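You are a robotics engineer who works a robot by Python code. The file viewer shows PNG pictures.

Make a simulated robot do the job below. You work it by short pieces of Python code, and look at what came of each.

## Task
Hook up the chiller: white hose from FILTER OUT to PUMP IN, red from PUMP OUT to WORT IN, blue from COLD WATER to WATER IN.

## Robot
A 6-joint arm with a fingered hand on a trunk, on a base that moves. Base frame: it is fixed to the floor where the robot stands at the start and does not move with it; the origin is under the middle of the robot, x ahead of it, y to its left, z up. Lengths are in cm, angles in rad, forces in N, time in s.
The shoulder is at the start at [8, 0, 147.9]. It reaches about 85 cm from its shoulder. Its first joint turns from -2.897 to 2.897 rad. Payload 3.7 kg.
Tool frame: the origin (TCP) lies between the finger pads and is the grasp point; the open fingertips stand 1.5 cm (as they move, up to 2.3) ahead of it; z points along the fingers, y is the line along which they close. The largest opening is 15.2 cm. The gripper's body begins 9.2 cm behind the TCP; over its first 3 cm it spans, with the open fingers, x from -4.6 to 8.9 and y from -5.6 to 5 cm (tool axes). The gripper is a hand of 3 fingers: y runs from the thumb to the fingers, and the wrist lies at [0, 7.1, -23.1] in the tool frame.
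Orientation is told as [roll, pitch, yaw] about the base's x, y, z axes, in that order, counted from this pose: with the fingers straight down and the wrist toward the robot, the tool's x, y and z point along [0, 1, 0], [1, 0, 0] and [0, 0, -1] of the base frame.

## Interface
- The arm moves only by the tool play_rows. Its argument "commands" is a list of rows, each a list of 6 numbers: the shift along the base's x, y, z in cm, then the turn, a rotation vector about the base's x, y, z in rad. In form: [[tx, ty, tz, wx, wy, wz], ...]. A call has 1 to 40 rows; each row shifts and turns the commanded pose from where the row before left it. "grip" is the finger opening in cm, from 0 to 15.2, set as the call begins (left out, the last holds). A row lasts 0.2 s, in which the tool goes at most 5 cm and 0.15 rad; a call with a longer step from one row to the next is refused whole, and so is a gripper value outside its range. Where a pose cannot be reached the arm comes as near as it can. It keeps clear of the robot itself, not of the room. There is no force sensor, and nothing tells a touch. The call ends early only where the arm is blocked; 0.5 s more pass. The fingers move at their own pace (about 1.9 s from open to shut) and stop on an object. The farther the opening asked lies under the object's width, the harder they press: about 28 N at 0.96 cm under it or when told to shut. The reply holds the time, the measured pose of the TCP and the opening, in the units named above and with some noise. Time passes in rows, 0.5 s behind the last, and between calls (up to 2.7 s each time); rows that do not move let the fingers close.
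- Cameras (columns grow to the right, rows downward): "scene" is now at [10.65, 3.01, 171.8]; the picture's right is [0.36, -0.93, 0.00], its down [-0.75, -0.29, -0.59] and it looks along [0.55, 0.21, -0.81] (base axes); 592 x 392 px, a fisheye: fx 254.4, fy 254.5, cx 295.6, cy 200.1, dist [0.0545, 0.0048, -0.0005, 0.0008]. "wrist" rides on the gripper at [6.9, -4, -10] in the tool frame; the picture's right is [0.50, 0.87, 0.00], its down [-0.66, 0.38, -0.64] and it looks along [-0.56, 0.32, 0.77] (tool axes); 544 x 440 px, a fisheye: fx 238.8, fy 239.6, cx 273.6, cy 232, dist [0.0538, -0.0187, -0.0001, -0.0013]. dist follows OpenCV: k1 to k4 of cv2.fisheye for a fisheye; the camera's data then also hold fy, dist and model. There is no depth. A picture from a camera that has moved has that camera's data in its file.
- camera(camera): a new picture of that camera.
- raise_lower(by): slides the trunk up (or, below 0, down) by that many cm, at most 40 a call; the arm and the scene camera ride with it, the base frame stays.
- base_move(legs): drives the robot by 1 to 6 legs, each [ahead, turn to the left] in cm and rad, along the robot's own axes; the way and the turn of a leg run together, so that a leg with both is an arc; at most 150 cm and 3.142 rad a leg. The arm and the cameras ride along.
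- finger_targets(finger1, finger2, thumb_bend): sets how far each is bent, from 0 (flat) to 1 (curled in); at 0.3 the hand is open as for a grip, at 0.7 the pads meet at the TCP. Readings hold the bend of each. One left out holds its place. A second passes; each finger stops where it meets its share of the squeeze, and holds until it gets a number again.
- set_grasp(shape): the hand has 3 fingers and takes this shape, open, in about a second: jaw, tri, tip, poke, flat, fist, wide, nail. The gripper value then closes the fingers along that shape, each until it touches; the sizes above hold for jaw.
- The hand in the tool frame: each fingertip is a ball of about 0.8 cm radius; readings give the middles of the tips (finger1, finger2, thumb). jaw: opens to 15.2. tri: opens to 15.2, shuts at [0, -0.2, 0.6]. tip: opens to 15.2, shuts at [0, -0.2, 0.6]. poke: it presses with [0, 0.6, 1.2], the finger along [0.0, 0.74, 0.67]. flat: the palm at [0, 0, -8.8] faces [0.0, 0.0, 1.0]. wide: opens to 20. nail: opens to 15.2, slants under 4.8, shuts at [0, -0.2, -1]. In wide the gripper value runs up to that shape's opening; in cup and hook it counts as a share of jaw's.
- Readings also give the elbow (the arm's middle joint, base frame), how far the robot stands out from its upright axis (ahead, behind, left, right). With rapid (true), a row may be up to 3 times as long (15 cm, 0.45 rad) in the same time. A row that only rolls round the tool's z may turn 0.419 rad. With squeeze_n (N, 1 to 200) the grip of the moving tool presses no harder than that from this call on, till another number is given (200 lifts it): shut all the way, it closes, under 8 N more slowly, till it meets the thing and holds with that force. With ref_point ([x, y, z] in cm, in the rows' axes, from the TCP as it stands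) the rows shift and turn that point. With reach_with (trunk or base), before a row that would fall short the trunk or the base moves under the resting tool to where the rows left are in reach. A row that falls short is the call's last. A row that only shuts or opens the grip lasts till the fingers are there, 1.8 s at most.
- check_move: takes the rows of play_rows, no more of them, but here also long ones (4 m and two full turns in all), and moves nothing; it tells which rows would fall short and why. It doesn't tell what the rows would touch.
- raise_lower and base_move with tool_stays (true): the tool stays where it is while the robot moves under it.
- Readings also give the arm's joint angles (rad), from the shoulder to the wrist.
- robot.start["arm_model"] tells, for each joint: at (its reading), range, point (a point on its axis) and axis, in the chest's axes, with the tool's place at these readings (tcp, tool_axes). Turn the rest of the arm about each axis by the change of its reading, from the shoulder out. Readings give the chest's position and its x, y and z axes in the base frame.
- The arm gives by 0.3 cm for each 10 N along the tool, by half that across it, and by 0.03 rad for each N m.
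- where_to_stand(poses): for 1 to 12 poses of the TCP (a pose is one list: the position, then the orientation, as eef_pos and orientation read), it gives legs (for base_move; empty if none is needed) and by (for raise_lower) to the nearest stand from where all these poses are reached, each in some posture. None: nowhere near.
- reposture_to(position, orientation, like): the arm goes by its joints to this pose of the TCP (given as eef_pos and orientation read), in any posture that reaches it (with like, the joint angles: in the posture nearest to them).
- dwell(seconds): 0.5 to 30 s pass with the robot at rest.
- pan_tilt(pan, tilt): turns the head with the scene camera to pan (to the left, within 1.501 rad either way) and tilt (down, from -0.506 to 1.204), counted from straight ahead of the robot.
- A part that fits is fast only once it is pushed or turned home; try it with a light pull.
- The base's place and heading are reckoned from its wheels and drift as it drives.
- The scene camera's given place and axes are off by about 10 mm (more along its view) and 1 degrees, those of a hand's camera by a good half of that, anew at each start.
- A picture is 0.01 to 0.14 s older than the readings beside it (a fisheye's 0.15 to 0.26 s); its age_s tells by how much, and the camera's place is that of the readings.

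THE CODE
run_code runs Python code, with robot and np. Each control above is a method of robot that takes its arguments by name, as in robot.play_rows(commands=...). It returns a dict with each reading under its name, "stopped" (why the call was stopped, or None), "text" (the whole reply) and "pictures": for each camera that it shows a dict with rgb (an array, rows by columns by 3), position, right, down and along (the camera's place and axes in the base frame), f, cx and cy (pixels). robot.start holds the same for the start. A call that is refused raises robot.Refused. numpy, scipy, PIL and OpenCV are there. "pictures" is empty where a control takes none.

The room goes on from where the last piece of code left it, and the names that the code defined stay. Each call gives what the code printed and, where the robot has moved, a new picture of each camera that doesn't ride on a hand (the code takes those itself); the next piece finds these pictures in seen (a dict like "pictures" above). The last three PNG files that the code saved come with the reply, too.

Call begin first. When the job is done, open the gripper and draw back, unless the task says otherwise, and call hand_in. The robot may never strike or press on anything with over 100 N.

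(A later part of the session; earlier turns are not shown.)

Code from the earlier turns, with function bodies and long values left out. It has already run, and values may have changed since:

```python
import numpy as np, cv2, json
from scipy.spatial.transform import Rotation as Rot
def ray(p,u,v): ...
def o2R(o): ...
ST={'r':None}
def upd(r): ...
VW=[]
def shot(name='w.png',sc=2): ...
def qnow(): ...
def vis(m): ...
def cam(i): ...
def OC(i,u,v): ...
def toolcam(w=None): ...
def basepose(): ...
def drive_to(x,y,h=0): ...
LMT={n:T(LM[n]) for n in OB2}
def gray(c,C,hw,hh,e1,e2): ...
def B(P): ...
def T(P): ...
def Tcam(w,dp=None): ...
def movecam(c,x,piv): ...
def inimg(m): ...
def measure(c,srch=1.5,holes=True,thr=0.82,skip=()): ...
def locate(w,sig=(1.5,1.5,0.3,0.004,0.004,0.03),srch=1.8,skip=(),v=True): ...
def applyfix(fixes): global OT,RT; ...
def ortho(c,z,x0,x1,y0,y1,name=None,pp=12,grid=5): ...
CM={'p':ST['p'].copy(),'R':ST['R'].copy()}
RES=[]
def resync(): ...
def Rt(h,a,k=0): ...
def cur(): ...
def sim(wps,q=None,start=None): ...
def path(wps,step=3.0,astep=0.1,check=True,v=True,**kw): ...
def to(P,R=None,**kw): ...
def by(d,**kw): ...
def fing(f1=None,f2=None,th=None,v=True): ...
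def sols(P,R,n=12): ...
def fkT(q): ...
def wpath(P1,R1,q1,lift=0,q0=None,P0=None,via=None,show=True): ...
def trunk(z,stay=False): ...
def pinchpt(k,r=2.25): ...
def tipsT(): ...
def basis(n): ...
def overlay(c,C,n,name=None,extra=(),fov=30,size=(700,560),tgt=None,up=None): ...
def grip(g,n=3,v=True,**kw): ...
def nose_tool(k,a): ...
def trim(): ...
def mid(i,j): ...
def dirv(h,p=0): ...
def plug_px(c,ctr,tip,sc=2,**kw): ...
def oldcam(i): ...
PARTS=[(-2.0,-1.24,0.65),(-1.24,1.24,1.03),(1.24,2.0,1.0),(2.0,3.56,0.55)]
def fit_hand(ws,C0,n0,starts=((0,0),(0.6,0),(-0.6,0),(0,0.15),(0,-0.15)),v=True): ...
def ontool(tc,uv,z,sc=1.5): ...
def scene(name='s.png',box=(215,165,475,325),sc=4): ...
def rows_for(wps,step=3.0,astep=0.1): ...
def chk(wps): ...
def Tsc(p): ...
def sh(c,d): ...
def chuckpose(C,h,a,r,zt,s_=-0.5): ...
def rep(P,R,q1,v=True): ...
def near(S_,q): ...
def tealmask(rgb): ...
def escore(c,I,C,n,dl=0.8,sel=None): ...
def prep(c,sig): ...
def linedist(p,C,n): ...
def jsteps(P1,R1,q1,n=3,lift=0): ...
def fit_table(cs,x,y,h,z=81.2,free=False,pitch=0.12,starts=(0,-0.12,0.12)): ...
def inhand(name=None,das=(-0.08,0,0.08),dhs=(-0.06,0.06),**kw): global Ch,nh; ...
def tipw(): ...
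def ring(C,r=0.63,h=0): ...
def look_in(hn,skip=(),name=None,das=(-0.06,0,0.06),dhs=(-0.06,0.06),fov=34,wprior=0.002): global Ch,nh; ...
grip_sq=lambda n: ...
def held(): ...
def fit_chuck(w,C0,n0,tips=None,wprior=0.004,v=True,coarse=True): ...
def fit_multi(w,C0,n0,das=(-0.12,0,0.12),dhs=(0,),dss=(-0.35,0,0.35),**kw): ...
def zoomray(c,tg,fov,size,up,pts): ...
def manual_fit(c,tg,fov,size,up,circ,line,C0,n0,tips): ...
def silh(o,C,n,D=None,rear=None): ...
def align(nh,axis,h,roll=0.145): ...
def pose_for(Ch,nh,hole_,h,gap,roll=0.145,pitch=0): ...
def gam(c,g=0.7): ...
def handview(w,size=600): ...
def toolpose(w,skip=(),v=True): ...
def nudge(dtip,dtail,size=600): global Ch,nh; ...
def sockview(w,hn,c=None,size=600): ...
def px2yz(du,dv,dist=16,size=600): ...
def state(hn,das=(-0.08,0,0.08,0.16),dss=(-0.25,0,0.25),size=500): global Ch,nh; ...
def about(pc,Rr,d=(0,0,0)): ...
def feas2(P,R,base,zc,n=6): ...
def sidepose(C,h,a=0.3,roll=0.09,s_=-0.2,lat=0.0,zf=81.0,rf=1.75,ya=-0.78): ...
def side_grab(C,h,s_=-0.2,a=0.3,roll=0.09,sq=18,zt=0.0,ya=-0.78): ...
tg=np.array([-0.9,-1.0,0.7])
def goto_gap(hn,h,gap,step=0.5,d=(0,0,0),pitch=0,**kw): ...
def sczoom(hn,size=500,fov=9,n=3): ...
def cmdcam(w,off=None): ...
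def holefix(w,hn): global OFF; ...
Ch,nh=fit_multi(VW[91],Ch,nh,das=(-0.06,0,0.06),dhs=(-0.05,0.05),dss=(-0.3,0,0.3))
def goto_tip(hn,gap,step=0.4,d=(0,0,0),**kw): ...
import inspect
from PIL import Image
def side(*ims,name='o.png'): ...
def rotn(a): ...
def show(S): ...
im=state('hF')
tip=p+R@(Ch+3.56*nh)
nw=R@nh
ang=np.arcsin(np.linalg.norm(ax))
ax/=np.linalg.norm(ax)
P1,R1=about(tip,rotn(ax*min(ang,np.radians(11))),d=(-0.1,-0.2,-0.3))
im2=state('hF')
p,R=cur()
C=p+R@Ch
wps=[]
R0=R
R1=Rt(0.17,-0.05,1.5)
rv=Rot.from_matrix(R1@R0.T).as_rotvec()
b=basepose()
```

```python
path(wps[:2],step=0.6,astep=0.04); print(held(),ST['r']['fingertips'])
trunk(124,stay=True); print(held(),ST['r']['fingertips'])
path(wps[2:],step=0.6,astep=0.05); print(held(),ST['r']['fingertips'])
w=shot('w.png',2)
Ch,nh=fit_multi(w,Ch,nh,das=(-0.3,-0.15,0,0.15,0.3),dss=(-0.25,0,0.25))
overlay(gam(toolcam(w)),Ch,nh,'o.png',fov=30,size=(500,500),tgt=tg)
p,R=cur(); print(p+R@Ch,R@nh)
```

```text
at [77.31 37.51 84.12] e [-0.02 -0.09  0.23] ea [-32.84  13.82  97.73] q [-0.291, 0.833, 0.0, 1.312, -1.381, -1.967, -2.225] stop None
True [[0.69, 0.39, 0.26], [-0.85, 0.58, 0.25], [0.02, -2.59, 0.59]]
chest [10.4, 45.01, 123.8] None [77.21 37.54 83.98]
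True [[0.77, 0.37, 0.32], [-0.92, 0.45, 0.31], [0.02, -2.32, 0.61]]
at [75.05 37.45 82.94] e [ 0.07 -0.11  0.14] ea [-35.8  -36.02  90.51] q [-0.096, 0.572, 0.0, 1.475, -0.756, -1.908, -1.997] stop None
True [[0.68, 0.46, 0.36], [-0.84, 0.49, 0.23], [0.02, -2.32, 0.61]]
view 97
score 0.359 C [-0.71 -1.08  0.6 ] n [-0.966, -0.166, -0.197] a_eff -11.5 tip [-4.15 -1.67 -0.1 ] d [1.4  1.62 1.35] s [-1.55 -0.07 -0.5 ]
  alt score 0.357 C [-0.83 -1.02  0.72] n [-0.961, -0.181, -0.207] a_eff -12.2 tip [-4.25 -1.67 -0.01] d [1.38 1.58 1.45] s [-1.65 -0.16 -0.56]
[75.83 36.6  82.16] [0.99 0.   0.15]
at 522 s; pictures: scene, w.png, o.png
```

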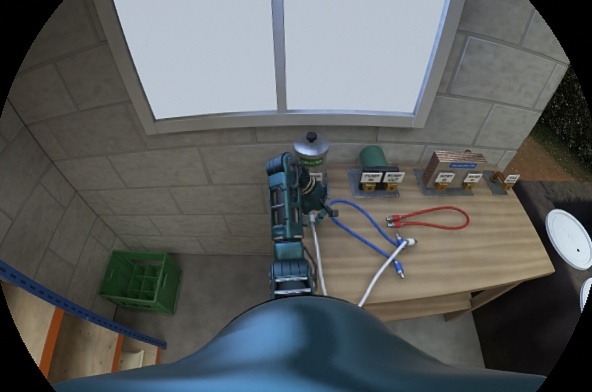

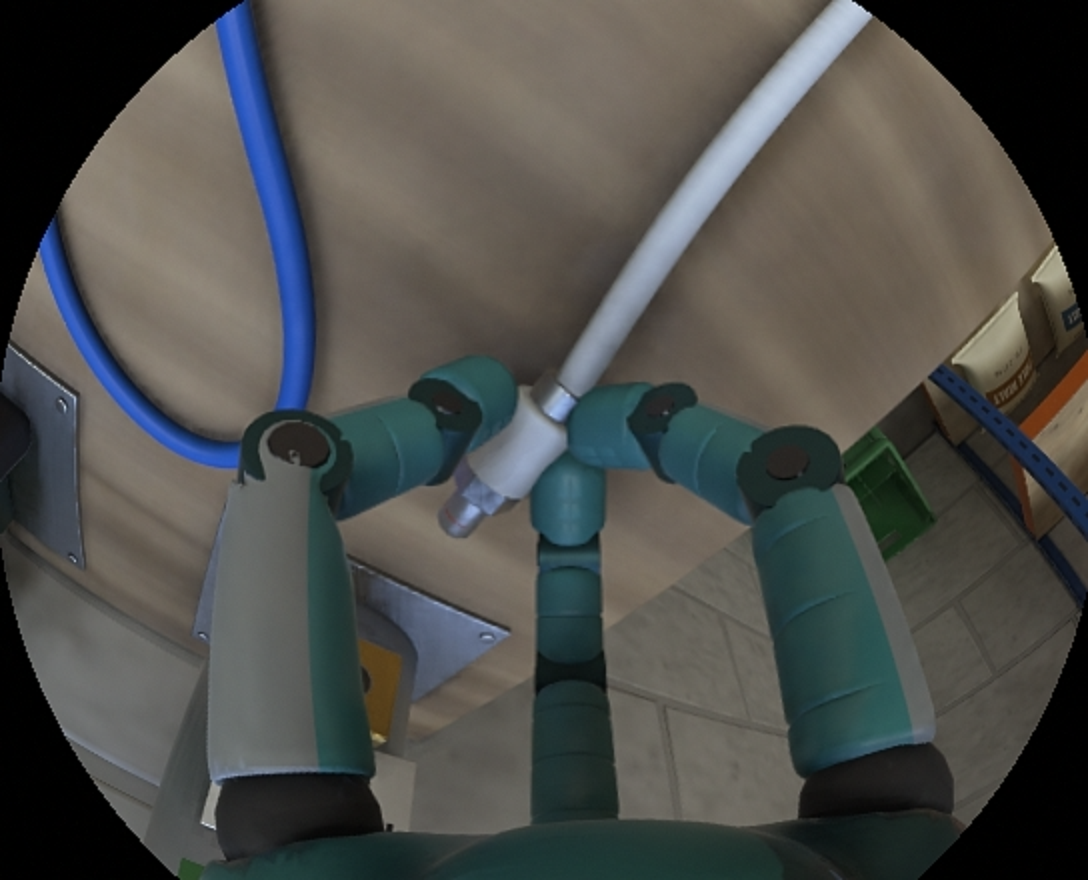

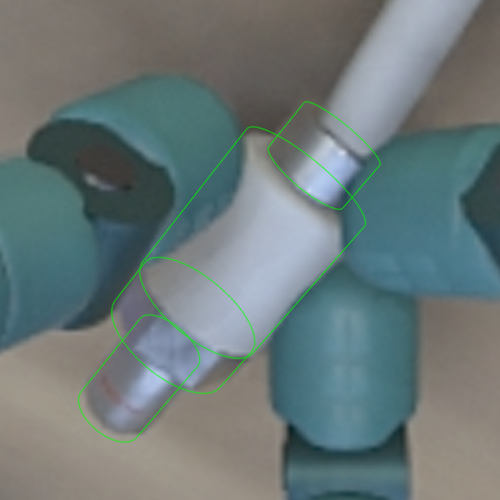

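```python
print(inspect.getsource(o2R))
R0=np.array([[0,1,0],[1,0,0],[0,0,-1.]])
import types,dis
used={}
def gl(code):
    s={i.argval for i in dis.get_instructions(code) if i.opname=='LOAD_GLOBAL'}
    for k in code.co_consts:
        if isinstance(k,types.CodeType): s|=gl(k)
    return s
for k,f in list(globals().items()):
    if isinstance(f,types.FunctionType) and f.__globals__ is globals():
        for g_ in gl(f.__code__):
            if g_ in globals() and not isinstance(globals()[g_],(types.FunctionType,types.ModuleType,type)): used.setdefault(g_,[]).append(k)
print({k:v[:3] for k,v in used.items()})
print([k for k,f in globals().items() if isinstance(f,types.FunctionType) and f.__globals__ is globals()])
upd(ST['r']); print(np.degrees(Rot.from_matrix(ST['R']@CM['R'].T).as_rotvec())); RES.clear()
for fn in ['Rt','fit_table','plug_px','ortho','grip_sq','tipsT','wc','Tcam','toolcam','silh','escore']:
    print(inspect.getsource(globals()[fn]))
print(PARTS)
```

```text
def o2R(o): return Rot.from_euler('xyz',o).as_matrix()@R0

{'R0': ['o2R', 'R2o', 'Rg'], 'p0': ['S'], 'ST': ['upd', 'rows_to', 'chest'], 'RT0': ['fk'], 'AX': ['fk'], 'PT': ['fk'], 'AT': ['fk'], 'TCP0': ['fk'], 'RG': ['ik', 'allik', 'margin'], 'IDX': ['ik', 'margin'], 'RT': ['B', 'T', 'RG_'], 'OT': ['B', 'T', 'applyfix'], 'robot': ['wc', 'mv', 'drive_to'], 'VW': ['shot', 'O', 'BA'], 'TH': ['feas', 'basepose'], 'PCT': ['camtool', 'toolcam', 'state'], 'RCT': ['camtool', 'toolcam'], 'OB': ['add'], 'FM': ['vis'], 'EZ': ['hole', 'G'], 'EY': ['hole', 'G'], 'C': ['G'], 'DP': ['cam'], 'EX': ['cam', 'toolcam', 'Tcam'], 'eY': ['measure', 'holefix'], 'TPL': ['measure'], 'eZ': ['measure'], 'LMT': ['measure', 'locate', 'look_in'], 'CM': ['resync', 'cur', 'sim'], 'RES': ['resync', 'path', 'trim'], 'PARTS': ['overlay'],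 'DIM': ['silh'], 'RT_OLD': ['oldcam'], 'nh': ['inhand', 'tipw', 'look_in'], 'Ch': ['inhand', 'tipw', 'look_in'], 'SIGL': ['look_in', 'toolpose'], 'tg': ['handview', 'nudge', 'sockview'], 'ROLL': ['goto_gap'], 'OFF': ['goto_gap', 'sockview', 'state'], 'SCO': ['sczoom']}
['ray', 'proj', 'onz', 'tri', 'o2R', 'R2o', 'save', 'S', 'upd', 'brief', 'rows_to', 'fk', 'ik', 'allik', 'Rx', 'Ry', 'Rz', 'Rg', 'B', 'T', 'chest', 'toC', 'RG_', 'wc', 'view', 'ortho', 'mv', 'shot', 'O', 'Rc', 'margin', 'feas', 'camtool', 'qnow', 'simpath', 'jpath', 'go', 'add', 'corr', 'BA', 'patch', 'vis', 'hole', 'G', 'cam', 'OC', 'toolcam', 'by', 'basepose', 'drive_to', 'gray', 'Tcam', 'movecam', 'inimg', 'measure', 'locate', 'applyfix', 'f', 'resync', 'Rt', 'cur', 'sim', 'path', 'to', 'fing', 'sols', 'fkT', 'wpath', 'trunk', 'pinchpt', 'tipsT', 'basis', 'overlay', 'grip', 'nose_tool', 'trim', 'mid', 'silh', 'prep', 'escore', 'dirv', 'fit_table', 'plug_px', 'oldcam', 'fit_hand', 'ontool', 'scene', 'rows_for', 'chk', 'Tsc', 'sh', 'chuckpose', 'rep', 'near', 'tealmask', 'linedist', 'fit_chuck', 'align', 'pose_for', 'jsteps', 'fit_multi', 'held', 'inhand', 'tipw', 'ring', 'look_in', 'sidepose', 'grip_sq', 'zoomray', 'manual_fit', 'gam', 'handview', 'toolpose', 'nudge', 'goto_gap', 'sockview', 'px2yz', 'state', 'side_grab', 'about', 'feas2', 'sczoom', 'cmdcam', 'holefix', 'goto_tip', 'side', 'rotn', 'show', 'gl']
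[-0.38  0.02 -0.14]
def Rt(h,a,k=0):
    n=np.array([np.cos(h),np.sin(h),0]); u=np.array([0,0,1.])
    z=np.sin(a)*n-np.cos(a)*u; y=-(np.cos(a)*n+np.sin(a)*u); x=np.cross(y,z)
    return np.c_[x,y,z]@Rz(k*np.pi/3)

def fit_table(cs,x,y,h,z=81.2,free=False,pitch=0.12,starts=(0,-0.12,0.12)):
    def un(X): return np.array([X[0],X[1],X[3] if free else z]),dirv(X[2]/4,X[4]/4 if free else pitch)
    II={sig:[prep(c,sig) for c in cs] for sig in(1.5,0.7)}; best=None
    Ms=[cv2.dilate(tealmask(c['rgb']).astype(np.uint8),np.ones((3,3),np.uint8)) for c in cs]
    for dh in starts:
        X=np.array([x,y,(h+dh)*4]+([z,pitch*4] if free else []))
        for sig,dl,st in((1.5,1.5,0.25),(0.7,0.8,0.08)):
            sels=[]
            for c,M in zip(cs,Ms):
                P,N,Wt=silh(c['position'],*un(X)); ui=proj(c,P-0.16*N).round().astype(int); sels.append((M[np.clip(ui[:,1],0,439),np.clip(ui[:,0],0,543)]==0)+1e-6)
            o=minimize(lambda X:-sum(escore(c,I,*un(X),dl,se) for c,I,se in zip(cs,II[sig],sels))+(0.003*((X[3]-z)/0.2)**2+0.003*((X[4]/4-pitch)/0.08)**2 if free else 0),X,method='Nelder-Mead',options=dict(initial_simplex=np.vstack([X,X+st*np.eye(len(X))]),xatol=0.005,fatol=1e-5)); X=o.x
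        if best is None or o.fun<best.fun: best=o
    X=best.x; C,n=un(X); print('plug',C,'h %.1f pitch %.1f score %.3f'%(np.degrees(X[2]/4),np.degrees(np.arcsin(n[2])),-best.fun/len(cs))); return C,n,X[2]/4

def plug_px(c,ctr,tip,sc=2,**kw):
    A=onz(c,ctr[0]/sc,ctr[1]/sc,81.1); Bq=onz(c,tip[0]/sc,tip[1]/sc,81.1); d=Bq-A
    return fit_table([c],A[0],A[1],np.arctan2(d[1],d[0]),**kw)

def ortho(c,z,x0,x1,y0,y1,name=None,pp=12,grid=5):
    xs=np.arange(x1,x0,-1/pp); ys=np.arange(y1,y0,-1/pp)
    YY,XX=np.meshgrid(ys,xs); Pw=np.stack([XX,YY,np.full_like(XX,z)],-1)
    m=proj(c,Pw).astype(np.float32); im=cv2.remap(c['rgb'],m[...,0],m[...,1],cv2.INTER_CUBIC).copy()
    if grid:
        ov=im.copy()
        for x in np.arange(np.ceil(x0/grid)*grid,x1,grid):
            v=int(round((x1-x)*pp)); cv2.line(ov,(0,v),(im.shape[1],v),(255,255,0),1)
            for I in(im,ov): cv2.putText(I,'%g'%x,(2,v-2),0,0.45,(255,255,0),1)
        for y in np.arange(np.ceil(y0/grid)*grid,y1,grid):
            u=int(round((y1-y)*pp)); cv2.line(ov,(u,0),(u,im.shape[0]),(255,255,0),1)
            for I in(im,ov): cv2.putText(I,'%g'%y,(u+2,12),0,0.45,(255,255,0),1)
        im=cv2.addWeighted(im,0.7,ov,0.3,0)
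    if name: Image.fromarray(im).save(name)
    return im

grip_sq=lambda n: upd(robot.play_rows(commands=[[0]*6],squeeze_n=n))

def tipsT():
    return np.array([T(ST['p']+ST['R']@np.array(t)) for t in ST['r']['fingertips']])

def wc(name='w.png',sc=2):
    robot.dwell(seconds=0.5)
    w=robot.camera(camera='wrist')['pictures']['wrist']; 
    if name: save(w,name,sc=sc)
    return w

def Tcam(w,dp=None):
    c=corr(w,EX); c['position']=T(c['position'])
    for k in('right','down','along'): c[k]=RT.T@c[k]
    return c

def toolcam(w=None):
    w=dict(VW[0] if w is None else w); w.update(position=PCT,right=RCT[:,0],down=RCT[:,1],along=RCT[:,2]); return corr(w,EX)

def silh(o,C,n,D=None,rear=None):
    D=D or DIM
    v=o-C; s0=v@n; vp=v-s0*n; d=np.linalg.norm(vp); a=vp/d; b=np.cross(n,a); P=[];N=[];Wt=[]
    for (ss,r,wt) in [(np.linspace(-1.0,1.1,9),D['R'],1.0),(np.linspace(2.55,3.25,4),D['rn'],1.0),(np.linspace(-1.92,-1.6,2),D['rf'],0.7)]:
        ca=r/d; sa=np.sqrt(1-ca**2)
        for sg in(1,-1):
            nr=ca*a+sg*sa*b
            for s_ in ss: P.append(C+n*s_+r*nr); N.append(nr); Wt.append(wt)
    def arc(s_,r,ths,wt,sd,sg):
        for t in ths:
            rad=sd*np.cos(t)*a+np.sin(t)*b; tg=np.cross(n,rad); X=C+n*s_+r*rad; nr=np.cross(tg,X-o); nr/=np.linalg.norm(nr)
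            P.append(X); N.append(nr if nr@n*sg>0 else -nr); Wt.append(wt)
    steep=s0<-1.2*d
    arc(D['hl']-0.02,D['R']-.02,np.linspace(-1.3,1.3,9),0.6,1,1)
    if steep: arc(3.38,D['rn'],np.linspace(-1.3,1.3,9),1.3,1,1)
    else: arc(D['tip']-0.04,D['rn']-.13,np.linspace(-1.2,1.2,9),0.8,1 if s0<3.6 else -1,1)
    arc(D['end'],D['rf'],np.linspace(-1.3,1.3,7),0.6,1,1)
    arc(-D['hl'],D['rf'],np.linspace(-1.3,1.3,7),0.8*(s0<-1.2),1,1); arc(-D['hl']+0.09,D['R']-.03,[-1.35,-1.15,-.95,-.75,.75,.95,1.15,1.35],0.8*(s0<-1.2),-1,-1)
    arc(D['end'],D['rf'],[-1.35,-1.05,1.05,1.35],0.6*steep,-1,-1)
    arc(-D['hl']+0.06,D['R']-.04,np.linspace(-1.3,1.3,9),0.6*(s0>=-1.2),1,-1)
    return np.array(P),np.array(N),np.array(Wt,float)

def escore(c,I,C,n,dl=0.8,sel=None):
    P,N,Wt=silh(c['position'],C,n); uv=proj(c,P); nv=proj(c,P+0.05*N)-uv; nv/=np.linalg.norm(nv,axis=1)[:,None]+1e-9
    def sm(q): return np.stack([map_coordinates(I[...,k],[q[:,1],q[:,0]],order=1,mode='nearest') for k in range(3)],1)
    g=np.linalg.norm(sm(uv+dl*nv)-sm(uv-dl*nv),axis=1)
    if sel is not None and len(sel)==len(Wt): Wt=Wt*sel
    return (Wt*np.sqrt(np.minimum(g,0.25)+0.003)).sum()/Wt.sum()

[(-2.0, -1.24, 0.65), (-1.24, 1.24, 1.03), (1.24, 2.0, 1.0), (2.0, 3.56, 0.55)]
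at 522 s; pictures: none, as the robot has not moved
```

```python
by([0,0,-0.85],step=0.3); print(tipsT())
grip(5.5,6)
by([0,0,3.0],step=1.0)
w=shot('w.png',2); cT=Tcam(w)
Cp,npl,hp=fit_table([cT],75.8,36.6,0.05,free=True)
overlay(gam(cT),Cp,npl,'o.png',fov=30,size=(500,500))
print(ST['r']['fingertips'])
```

```text
at [75.01 37.69 82.11] e [0.03 0.14 0.16] ea [-0.31  0.12 -0.14] q [-0.098, 0.564, 0.0, 1.457, -0.752, -1.892, -1.977] stop None
[[74.24 38.03 81.78]
 [75.74 38.31 81.83]
 [75.34 35.39 81.51]]
bend [0.56, 0.55, 0.55] tips [[3.05, 1.85, 0.59], [-3.2, 1.78, 0.56], [-0.03, -3.54, 0.64]] 5.61
at [74.95 37.6  85.11] e [-0.02  0.05  0.16] ea [-0.3   0.06 -0.2 ] q [-0.096, 0.597, 0.0, 1.522, -0.777, -1.96, -2.047] stop None
view 98
plug [76.24 36.5  81.26] h 22.8 pitch 7.6 score 0.335
[[3.05, 1.85, 0.59], [-3.2, 1.78, 0.56], [-0.03, -3.54, 0.64]]
at 527 s; pictures: scene, w.png, o.png
```

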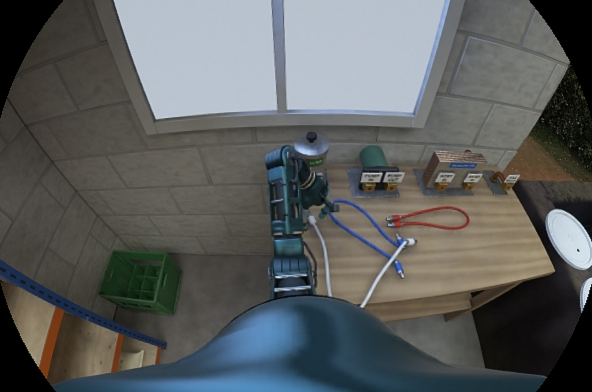

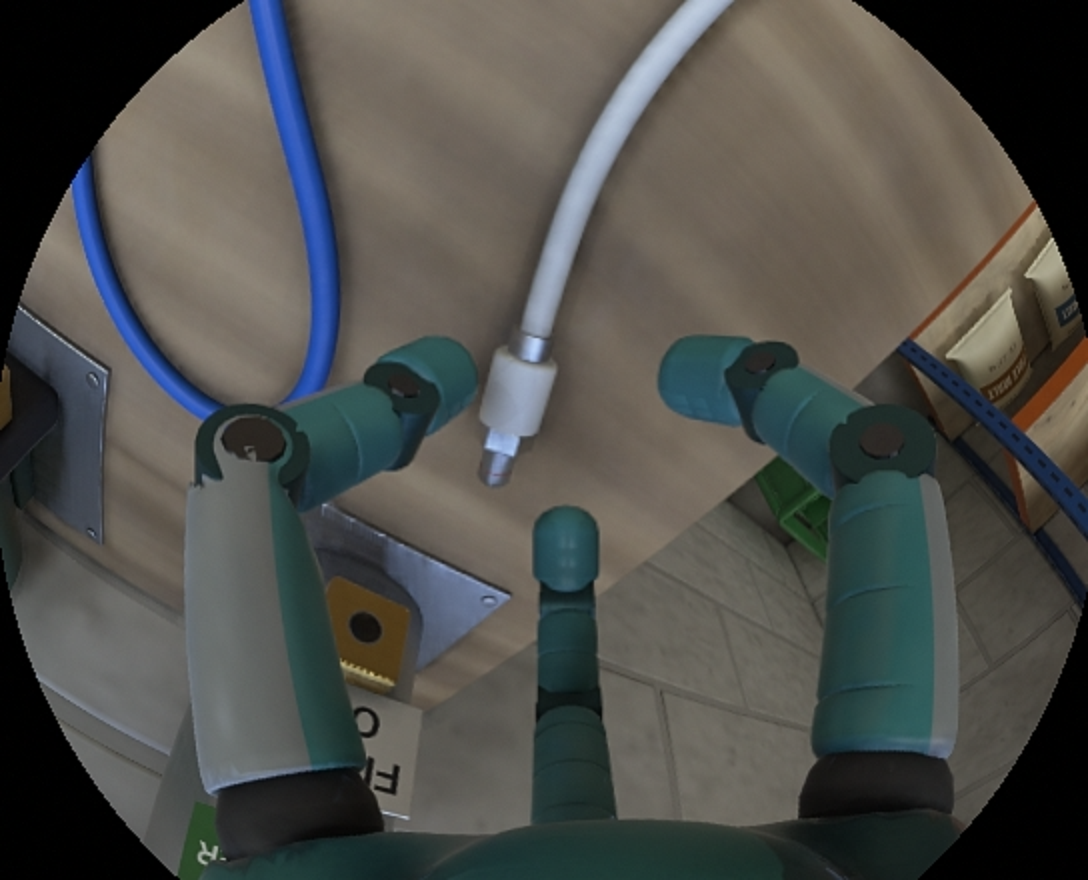

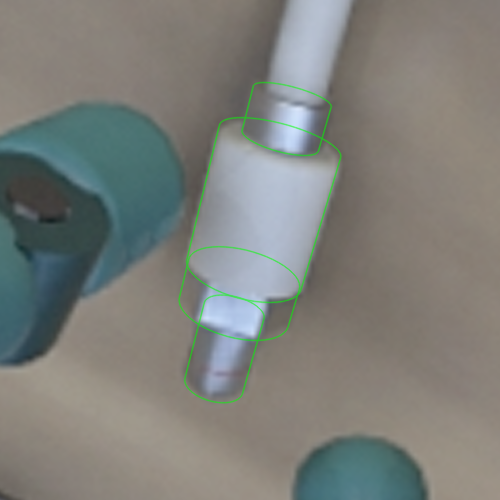

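```python
trunk(129)
to(cur()[0]+[-2,0,0])
r=upd(robot.set_grasp(shape='nail')); print(r['bend'],r['fingertips'],r['gripper_width'])
ims=[]
for g in (6,4.8,3.5,2.0,1.0,0):
    grip(g,3,squeeze_n=8)
    if g in (4.8,2.0): 
        w=shot(None); ims.append(Image.fromarray(w['rgb'][120:400,90:480]).resize((780,560),Image.BICUBIC))
side(*ims)
```

```text
chest [10.43, 45.02, 128.95] None [74.99 37.5  90.17]
at [72.76 37.5  90.34] e [-0.21 -0.05  0.25] ea [-0.29  0.01 -0.08] q [-0.098, 0.539, 0.0, 1.627, -0.791, -1.993, -2.082] stop None
[0.3, 0.31, 0.32] [[7.21, 4.2, 0.76], [-7.23, 4.12, 0.6], [0.02, -8.35, 0.69]] 14.43
bend [0.56, 0.56, 0.45] tips [[3.32, 1.85, -0.18], [-3.24, 1.95, -0.21], [0.01, -3.8, -0.15]] 5.98
bend [0.62, 0.62, 0.48] tips [[2.82, 1.55, -0.97], [-2.77, 1.63, -1.0], [0.06, -3.11, -0.99]] 4.81
view 99
bend [0.66, 0.66, 0.52] tips [[2.27, 1.3, -0.96], [-2.21, 1.32, -0.92], [0.03, -2.57, -0.96]] 3.33
bend [0.71, 0.71, 0.57] tips [[1.52, 0.84, -0.96], [-1.48, 0.9, -0.97], [-0.06, -1.83, -0.96]] 1.86
view 100
bend [0.73, 0.73, 0.6] tips [[1.08, 0.65, -0.99], [-1.14, 0.6, -1.01], [-0.07, -1.3, -1.02]] 0.99
bend [0.75, 0.75, 0.87] tips [[0.62, 0.42, -0.89], [-0.64, 0.38, -0.87], [-0.04, -0.63, -0.86]] 0.01
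at 540 s; pictures: scene, o.png
```

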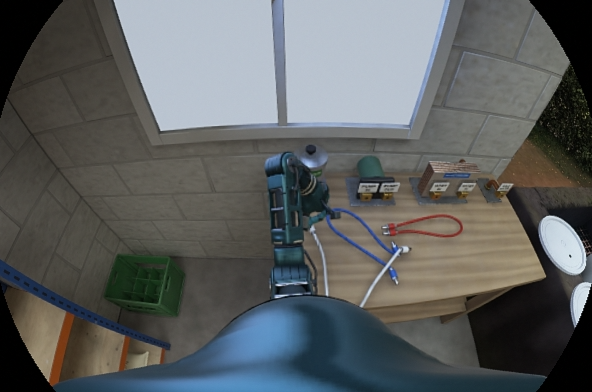

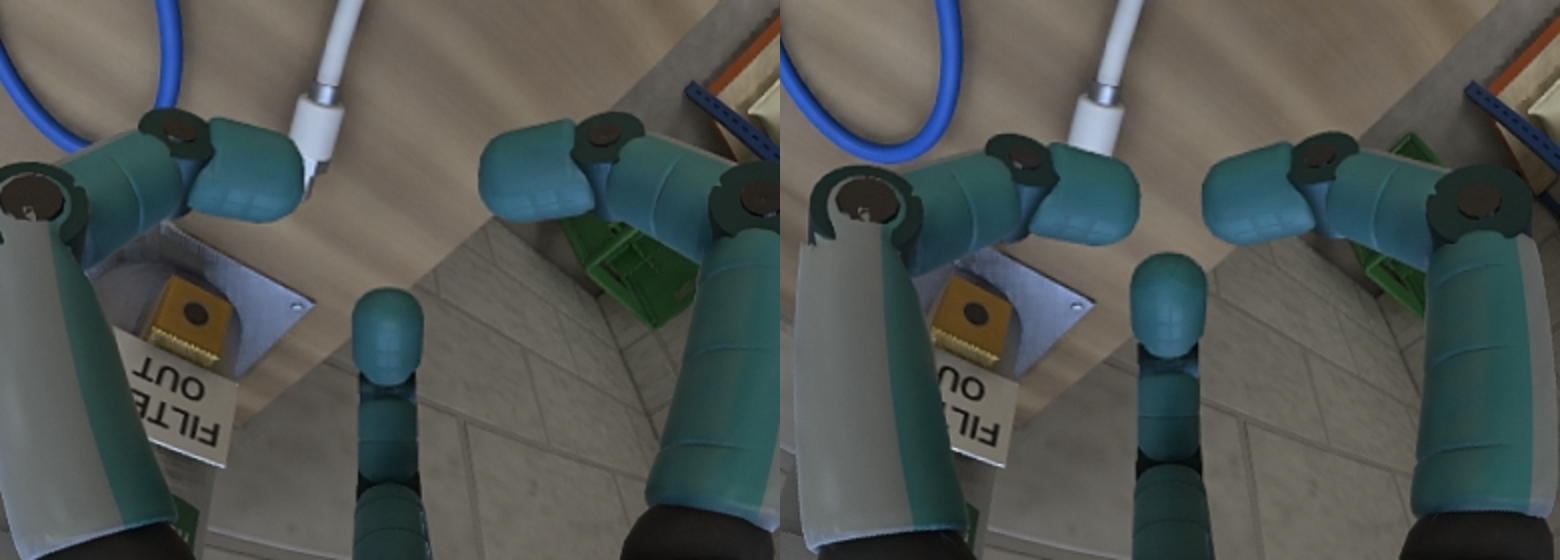

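```python
tc=toolcam()
def onx(u,v,x): d=ray(tc,u,v); return tc['position']+d*(x-tc['position'][0])/d[0]
for nm,dip,pip,tp_ in (('jaw5.6',(402/2,386/2),(253/2,438/2),(-0.03,-3.54,0.64)),('jaw held',(448/2,408/2),(298/2,443/2),(0.02,-2.32,0.61)),('nail4.8',(90+180/2,120+131/2),(90+32/2,120+196/2),(0.06,-3.11,-0.99)),('nail2',(90+243/2,120+153/2),(90+88/2,120+199/2),(-0.06,-1.83,-0.96))):
    D=onx(*dip,0.75); Pp=onx(*pip,0.9); d=np.array(tp_)-D; e=D-Pp
    print(nm,'DIP',D,'PIP',Pp,'distal len %.2f ang %.0f'%(np.hypot(d[1],d[2]),np.degrees(np.arctan2(d[1],d[2]))),'mid len %.2f ang %.0f'%(np.hypot(e[1],e[2]),np.degrees(np.arctan2(e[1],e[2]))))
r=upd(robot.set_grasp(shape='jaw')); grip(5.6,4,squeeze_n=15)
```

```text
jaw5.6 DIP [ 0.75 -4.52 -1.42] PIP [ 0.9  -6.35 -4.51] distal len 2.28 ang 26 mid len 3.59 ang 31
jaw held DIP [ 0.75 -3.46 -1.48] PIP [ 0.9  -5.68 -4.22] distal len 2.38 ang 29 mid len 3.53 ang 39
nail4.8 DIP [ 0.75 -5.44 -1.53] PIP [ 0.9  -6.92 -4.81] distal len 2.39 ang 77 mid len 3.60 ang 24
nail2 DIP [ 0.75 -4.06 -1.34] PIP [ 0.9  -6.13 -4.4 ] distal len 2.26 ang 80 mid len 3.69 ang 34
bend [0.55, 0.55, 0.56] tips [[3.06, 1.78, 0.65], [-3.08, 1.87, 0.57], [-0.04, -3.59, 0.51]] 5.47
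at 544 s; pictures: scene
```

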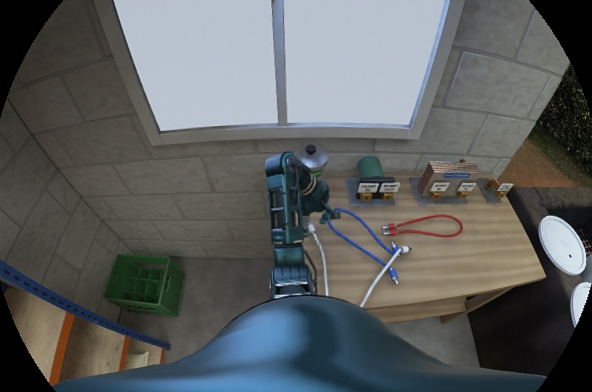

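```python
def vpose(C,h,a=0.12,s_=-0.9,ya=-0.45,zf=81.0,rf=2.2,k=1.5):
    n=dirv(h); R=Rt(h,a,k)
    P=np.array([C[0],C[1],0])+n*s_-(R@np.array([0,ya,0.6]))*[1,1,0]
    tips=np.array([[0.866*rf,0.5*rf,0.6],[-0.866*rf,0.5*rf,0.6],[0,-rf,0.6]])
    P[2]=zf-(tips@R.T)[:,2].min()
    return P,R
Pg,Rgr=vpose(Cp,hp,zf=84.5)
print(sim([(Pg,Rgr)]))
trunk(128)
to(Pg,Rgr,step=1.5)
grip(4.2,3)
w=shot('w.png',2); cT=Tcam(w)
Cp,npl,hp=fit_table([cT],Cp[0],Cp[1],hp,free=False)
overlay(gam(cT),Cp,npl,'o.png',fov=30,size=(500,500))
```

```text
(array([-0.04,  0.39,  0.  ,  1.68, -0.6 , -1.65, -2.09]), {'maxstep': 0.09, 'err': 0.0, 'margin': 0.09})
chest [10.54, 44.99, 128.4] None [72.95 37.56 89.32]
at [75.06 36.54 85.01] e [-0.11  0.   -0.32] ea [-0.22 -0.22  0.09] q [-0.037, 0.391, 0.0, 1.686, -0.6, -1.653, -2.093] stop None
bend [0.59, 0.59, 0.59] tips [[2.49, 1.58, 0.52], [-2.48, 1.51, 0.59], [-0.04, -2.9, 0.56]] 4.13
view 101
plug [76.21 36.79 81.2 ] h 24.4 pitch 6.9 score 0.335
at 548 s; pictures: scene, w.png, o.png
```

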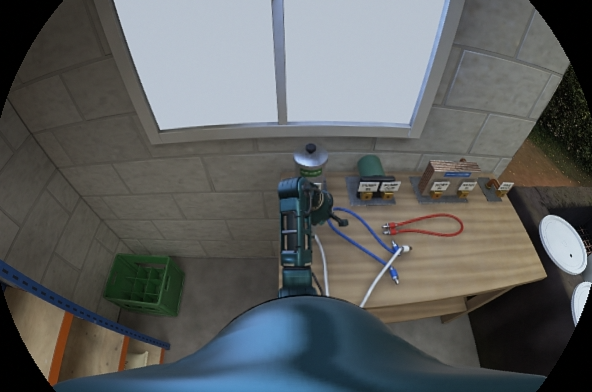

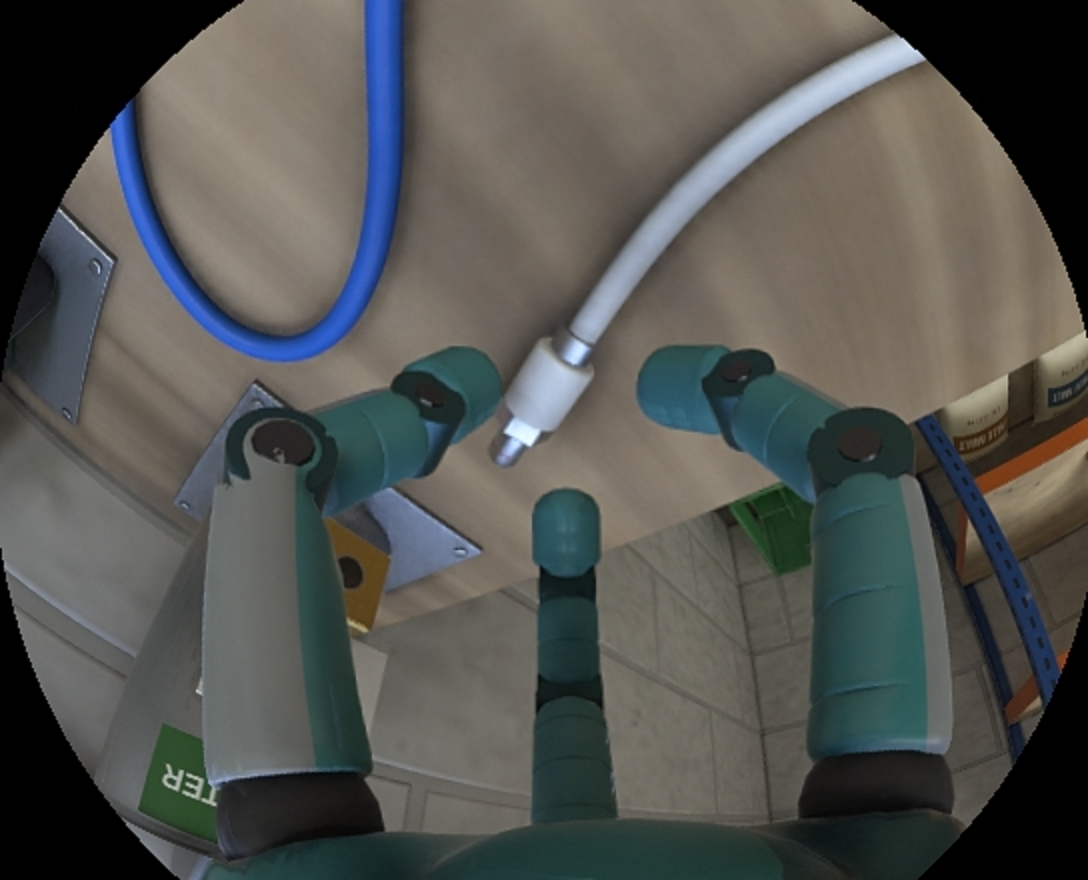

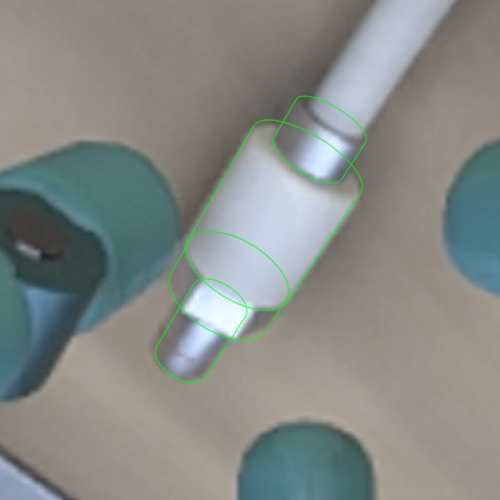

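```python
Pg,Rgr=vpose(Cp,hp+0.07,zf=81.5,s_=-0.85,ya=-0.5)
to(Pg,Rgr,step=0.8); trim()
Pg,Rgr=vpose(Cp,hp+0.07,zf=80.9,s_=-0.85,ya=-0.5)
to(Pg,Rgr,step=0.3); print(tipsT())
grip(0,8,squeeze_n=18); print(tipsT())
Ch=Rgr.T@(Cp-T(ST['p'])); nh=Rgr.T@npl; print(Ch,nh)
w=shot('w.png',2); Ch,nh=fit_multi(w,Ch,nh,das=(-0.08,0,0.08),dss=(-0.25,0,0.25),wprior=0.0005)
overlay(gam(toolcam(w)),Ch,nh,'o.png',fov=34,size=(600,600),tgt=tg)
```

```text
at [74.99 36.87 81.93] e [-0.17  0.08 -0.4 ] ea [-0.05 -0.03 -0.14] q [-0.03, 0.351, 0.0, 1.63, -0.557, -1.525, -2.117] stop None
at [75.1  36.87 81.8 ] e [-0.06  0.08  0.07] ea [-0.11  0.07  0.26] q [-0.028, 0.353, 0.0, 1.618, -0.553, -1.515, -2.121] stop None
[[72.31 37.   81.04]
 [76.6  39.4  81.5 ]
 [76.58 34.37 81.25]]
bend [0.69, 0.68, 0.62] tips [[1.03, 0.58, 0.38], [-1.18, 0.78, 0.34], [0.0, -2.13, 0.62]] 2.42
[[74.03 36.78 81.1 ]
 [75.85 38.   81.41]
 [76.25 34.9  81.  ]]
[-0.89 -0.45  0.52] [-1.   -0.07 -0.  ]
view 102
score 0.353 C [-0.63 -0.84 -0.34] n [-0.979, -0.148, 0.14] a_eff 8.1 tip [-4.12 -1.37  0.16] d [1.51 1.8  1.7 ] s [-1.74  0.39 -0.29]
at 553 s; pictures: scene, w.png, o.png
```

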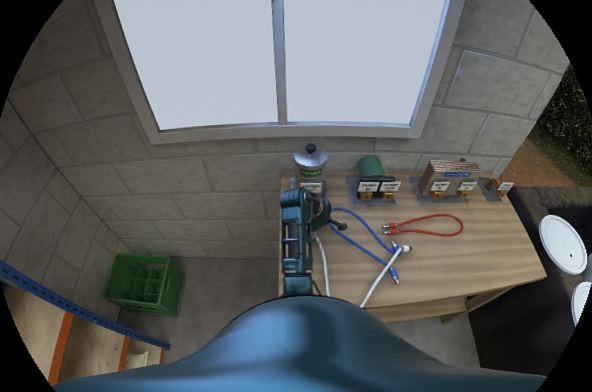

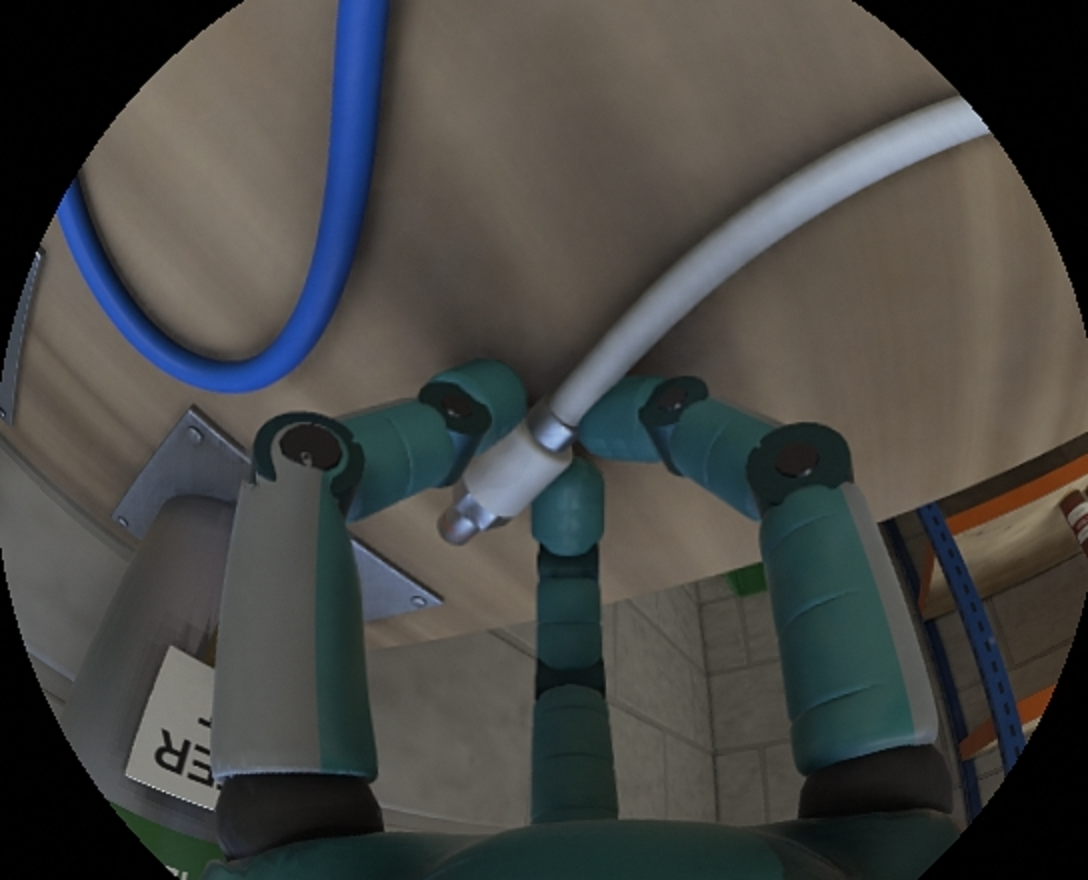

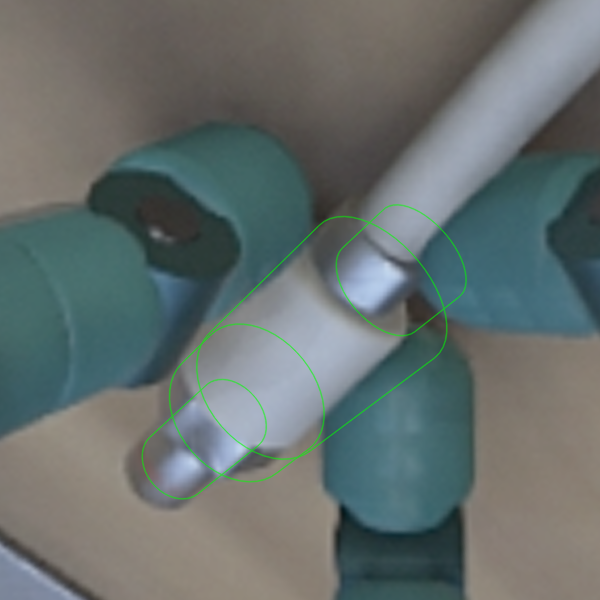

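```python
import io,contextlib
def fit_wide(w,Cs,ns,wprior=0.0003,top=4):
    res=[]
    for C_ in Cs:
        for n_ in ns:
            b_=io.StringIO()
            with contextlib.redirect_stdout(b_): C1,n1=fit_chuck(w,np.array(C_,float),np.array(n_,float),wprior=wprior)
            t=b_.getvalue(); res.append((float(t.split()[1]),C1,n1,t))
    res.sort(key=lambda t:-t[0])
    for t in res[:top]: print(t[3],end='')
    return res[0][1],res[0][2]
Ch,nh=fit_wide(w,[(-1.6,-0.6,0.5),(-1.2,-0.8,0.1),(-2.0,-0.6,0.6),(-1.0,-0.9,-0.2)],[(-1,-0.15,0),(-1,-0.2,-0.12),(-1,-0.2,0.12)])
overlay(gam(toolcam(w)),Ch,nh,'o.png',fov=34,size=(600,600),tgt=tg)
```

```text
score 0.383 C [-0.98 -1.05  0.02] n [-0.99, -0.142, -0.012] a_eff -0.7 tip [-4.51 -1.56 -0.02] d [1.37 1.87 1.35] s [-2.23 -0.07 -0.83]
score 0.383 C [-1.   -1.04  0.03] n [-0.99, -0.143, -0.015] a_eff -0.9 tip [-4.52 -1.55 -0.02] d [1.35 1.86 1.35] s [-2.24 -0.08 -0.84]
score 0.383 C [-0.98 -1.05  0.02] n [-0.99, -0.143, -0.012] a_eff -0.7 tip [-4.51 -1.56 -0.02] d [1.36 1.86 1.35] s [-2.23 -0.07 -0.83]
score 0.381 C [-1.23 -0.88  0.32] n [-0.983, -0.18, -0.045] a_eff -2.6 tip [-4.73 -1.52  0.16] d [1.03 1.62 1.47] s [-2.49 -0.35 -1.  ]
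at 553 s; pictures: o.png
```

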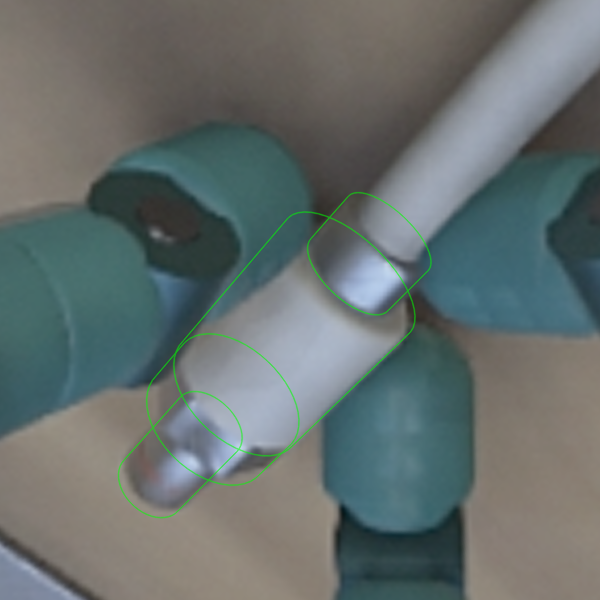

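```python
Ch=np.array([-1.1,-0.97,0.15]); nh=np.array([-0.987,-0.16,-0.03]); nh/=np.linalg.norm(nh)
by([0,0,1.5],step=0.5); print(ST['r']['fingertips'])
w=shot(None); im1=overlay(gam(toolcam(w)),Ch,nh,fov=34,size=(500,500),tgt=tg)
ROLL=-0.3
P1,R1=pose_for(Ch,nh,LMT['hF'],0.01,4.5,roll=ROLL)
print(P1,sim([(P1,R1)]))
Pf,Rf=pose_for(Ch,nh,LMT['hF'],0.01,-1.8,roll=-0.45)
for zc in (128,125,122,119): print(zc,show(feas2(P1,R1,basepose(),zc)),show(feas2(Pf,Rf,basepose(),zc)))
side(im1)
```

```text
at [75.2  36.79 83.08] e [ 0.05 -0.   -0.15] ea [-0.05 -0.03  0.26] q [-0.028, 0.36, 0.0, 1.658, -0.552, -1.55, -2.142] stop None
[[0.91, 0.53, 0.37], [-1.27, 0.72, 0.3], [-0.03, -2.3, 0.64]]
view 103
[76.18 37.44 85.44] (array([-0.23,  0.58,  0.  ,  1.26, -1.03, -1.8 , -1.84]), {'maxstep': 0.07, 'err': 0.0, 'margin': 0.21})
128 [-0.21  0.58  0.    1.27 -1.03 -1.8  -1.85] [-0.24  0.91  0.    0.53 -1.13 -1.64 -1.51]
125 [-0.21  0.6   0.    1.35 -1.06 -1.85 -1.94] [-0.24  0.87  0.    0.73 -1.15 -1.71 -1.65]
122 [-0.21  0.63  0.    1.41 -1.08 -1.9  -2.02] [-0.24  0.86  0.    0.86 -1.16 -1.76 -1.76]
119 [-0.21  0.67  0.    1.47 -1.11 -1.94 -2.11] [-0.24  0.87  0.    0.96 -1.18 -1.8  -1.86]
at 556 s; pictures: scene, o.png
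```

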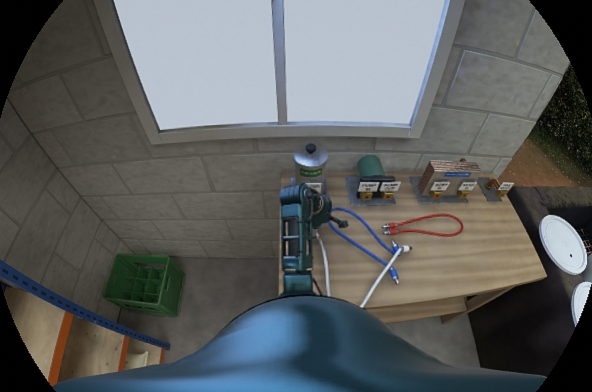

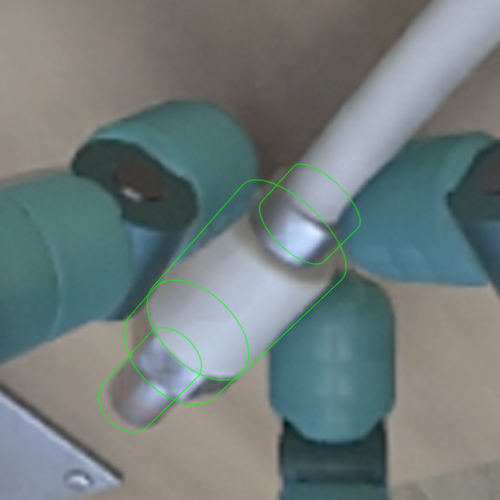

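```python
trunk(125,stay=True)
to(P1,R1,step=0.6,astep=0.04); print(ST['r']['fingertips'],held())
w=shot('w.png',2)
Ch,nh=fit_wide(w,[Ch,Ch+[-0.2,0.1,0.25],Ch+[0.2,-0.1,-0.25]],[nh,nh+[0,0,-0.15],nh+[0,0,0.1]],wprior=0.001)
p,R=cur(); nw=R@nh; print('yaw %.1f pitch %.1f'%(np.degrees(np.arctan2(nw[1],nw[0])),np.degrees(np.arcsin(nw[2]))))
overlay(gam(toolcam(w)),Ch,nh,'o.png',fov=34,size=(600,600),tgt=tg)
```

```text
chest [10.43, 45.12, 124.83] None [75.15 36.72 83.21]
at [76.06 37.5  85.27] e [-0.12  0.06 -0.18] ea [-0.05 -0.33  0.42] q [-0.225, 0.592, 0.0, 1.37, -1.054, -1.85, -1.946] stop None
[[0.5, 0.29, 0.19], [-1.04, 0.57, 0.32], [-0.02, -2.21, 0.66]] True
view 104
score 0.384 C [-1.88 -0.93  0.49] n [-0.989, -0.062, -0.135] a_eff -7.8 tip [-5.4  -1.15  0.01] d [1.24 1.47 1.4 ] s [-2.38 -0.9  -1.78]
score 0.384 C [-1.87 -0.93  0.48] n [-0.989, -0.061, -0.134] a_eff -7.7 tip [-5.39 -1.15  0.  ] d [1.24 1.47 1.39] s [-2.38 -0.89 -1.77]
score 0.384 C [-1.86 -0.94  0.47] n [-0.989, -0.06, -0.132] a_eff -7.6 tip [-5.38 -1.15 -0.01] d [1.23 1.48 1.38] s [-2.37 -0.88 -1.77]
score 0.382 C [-1.13 -1.13 -0.15] n [-0.998, 0.006, 0.06] a_eff 3.4 tip [-4.69 -1.11  0.06] d [1.49 1.76 1.39] s [-1.6  -0.06 -1.07]
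yaw 7.7 pitch 4.1
at 561 s; pictures: scene, w.png, o.png
```

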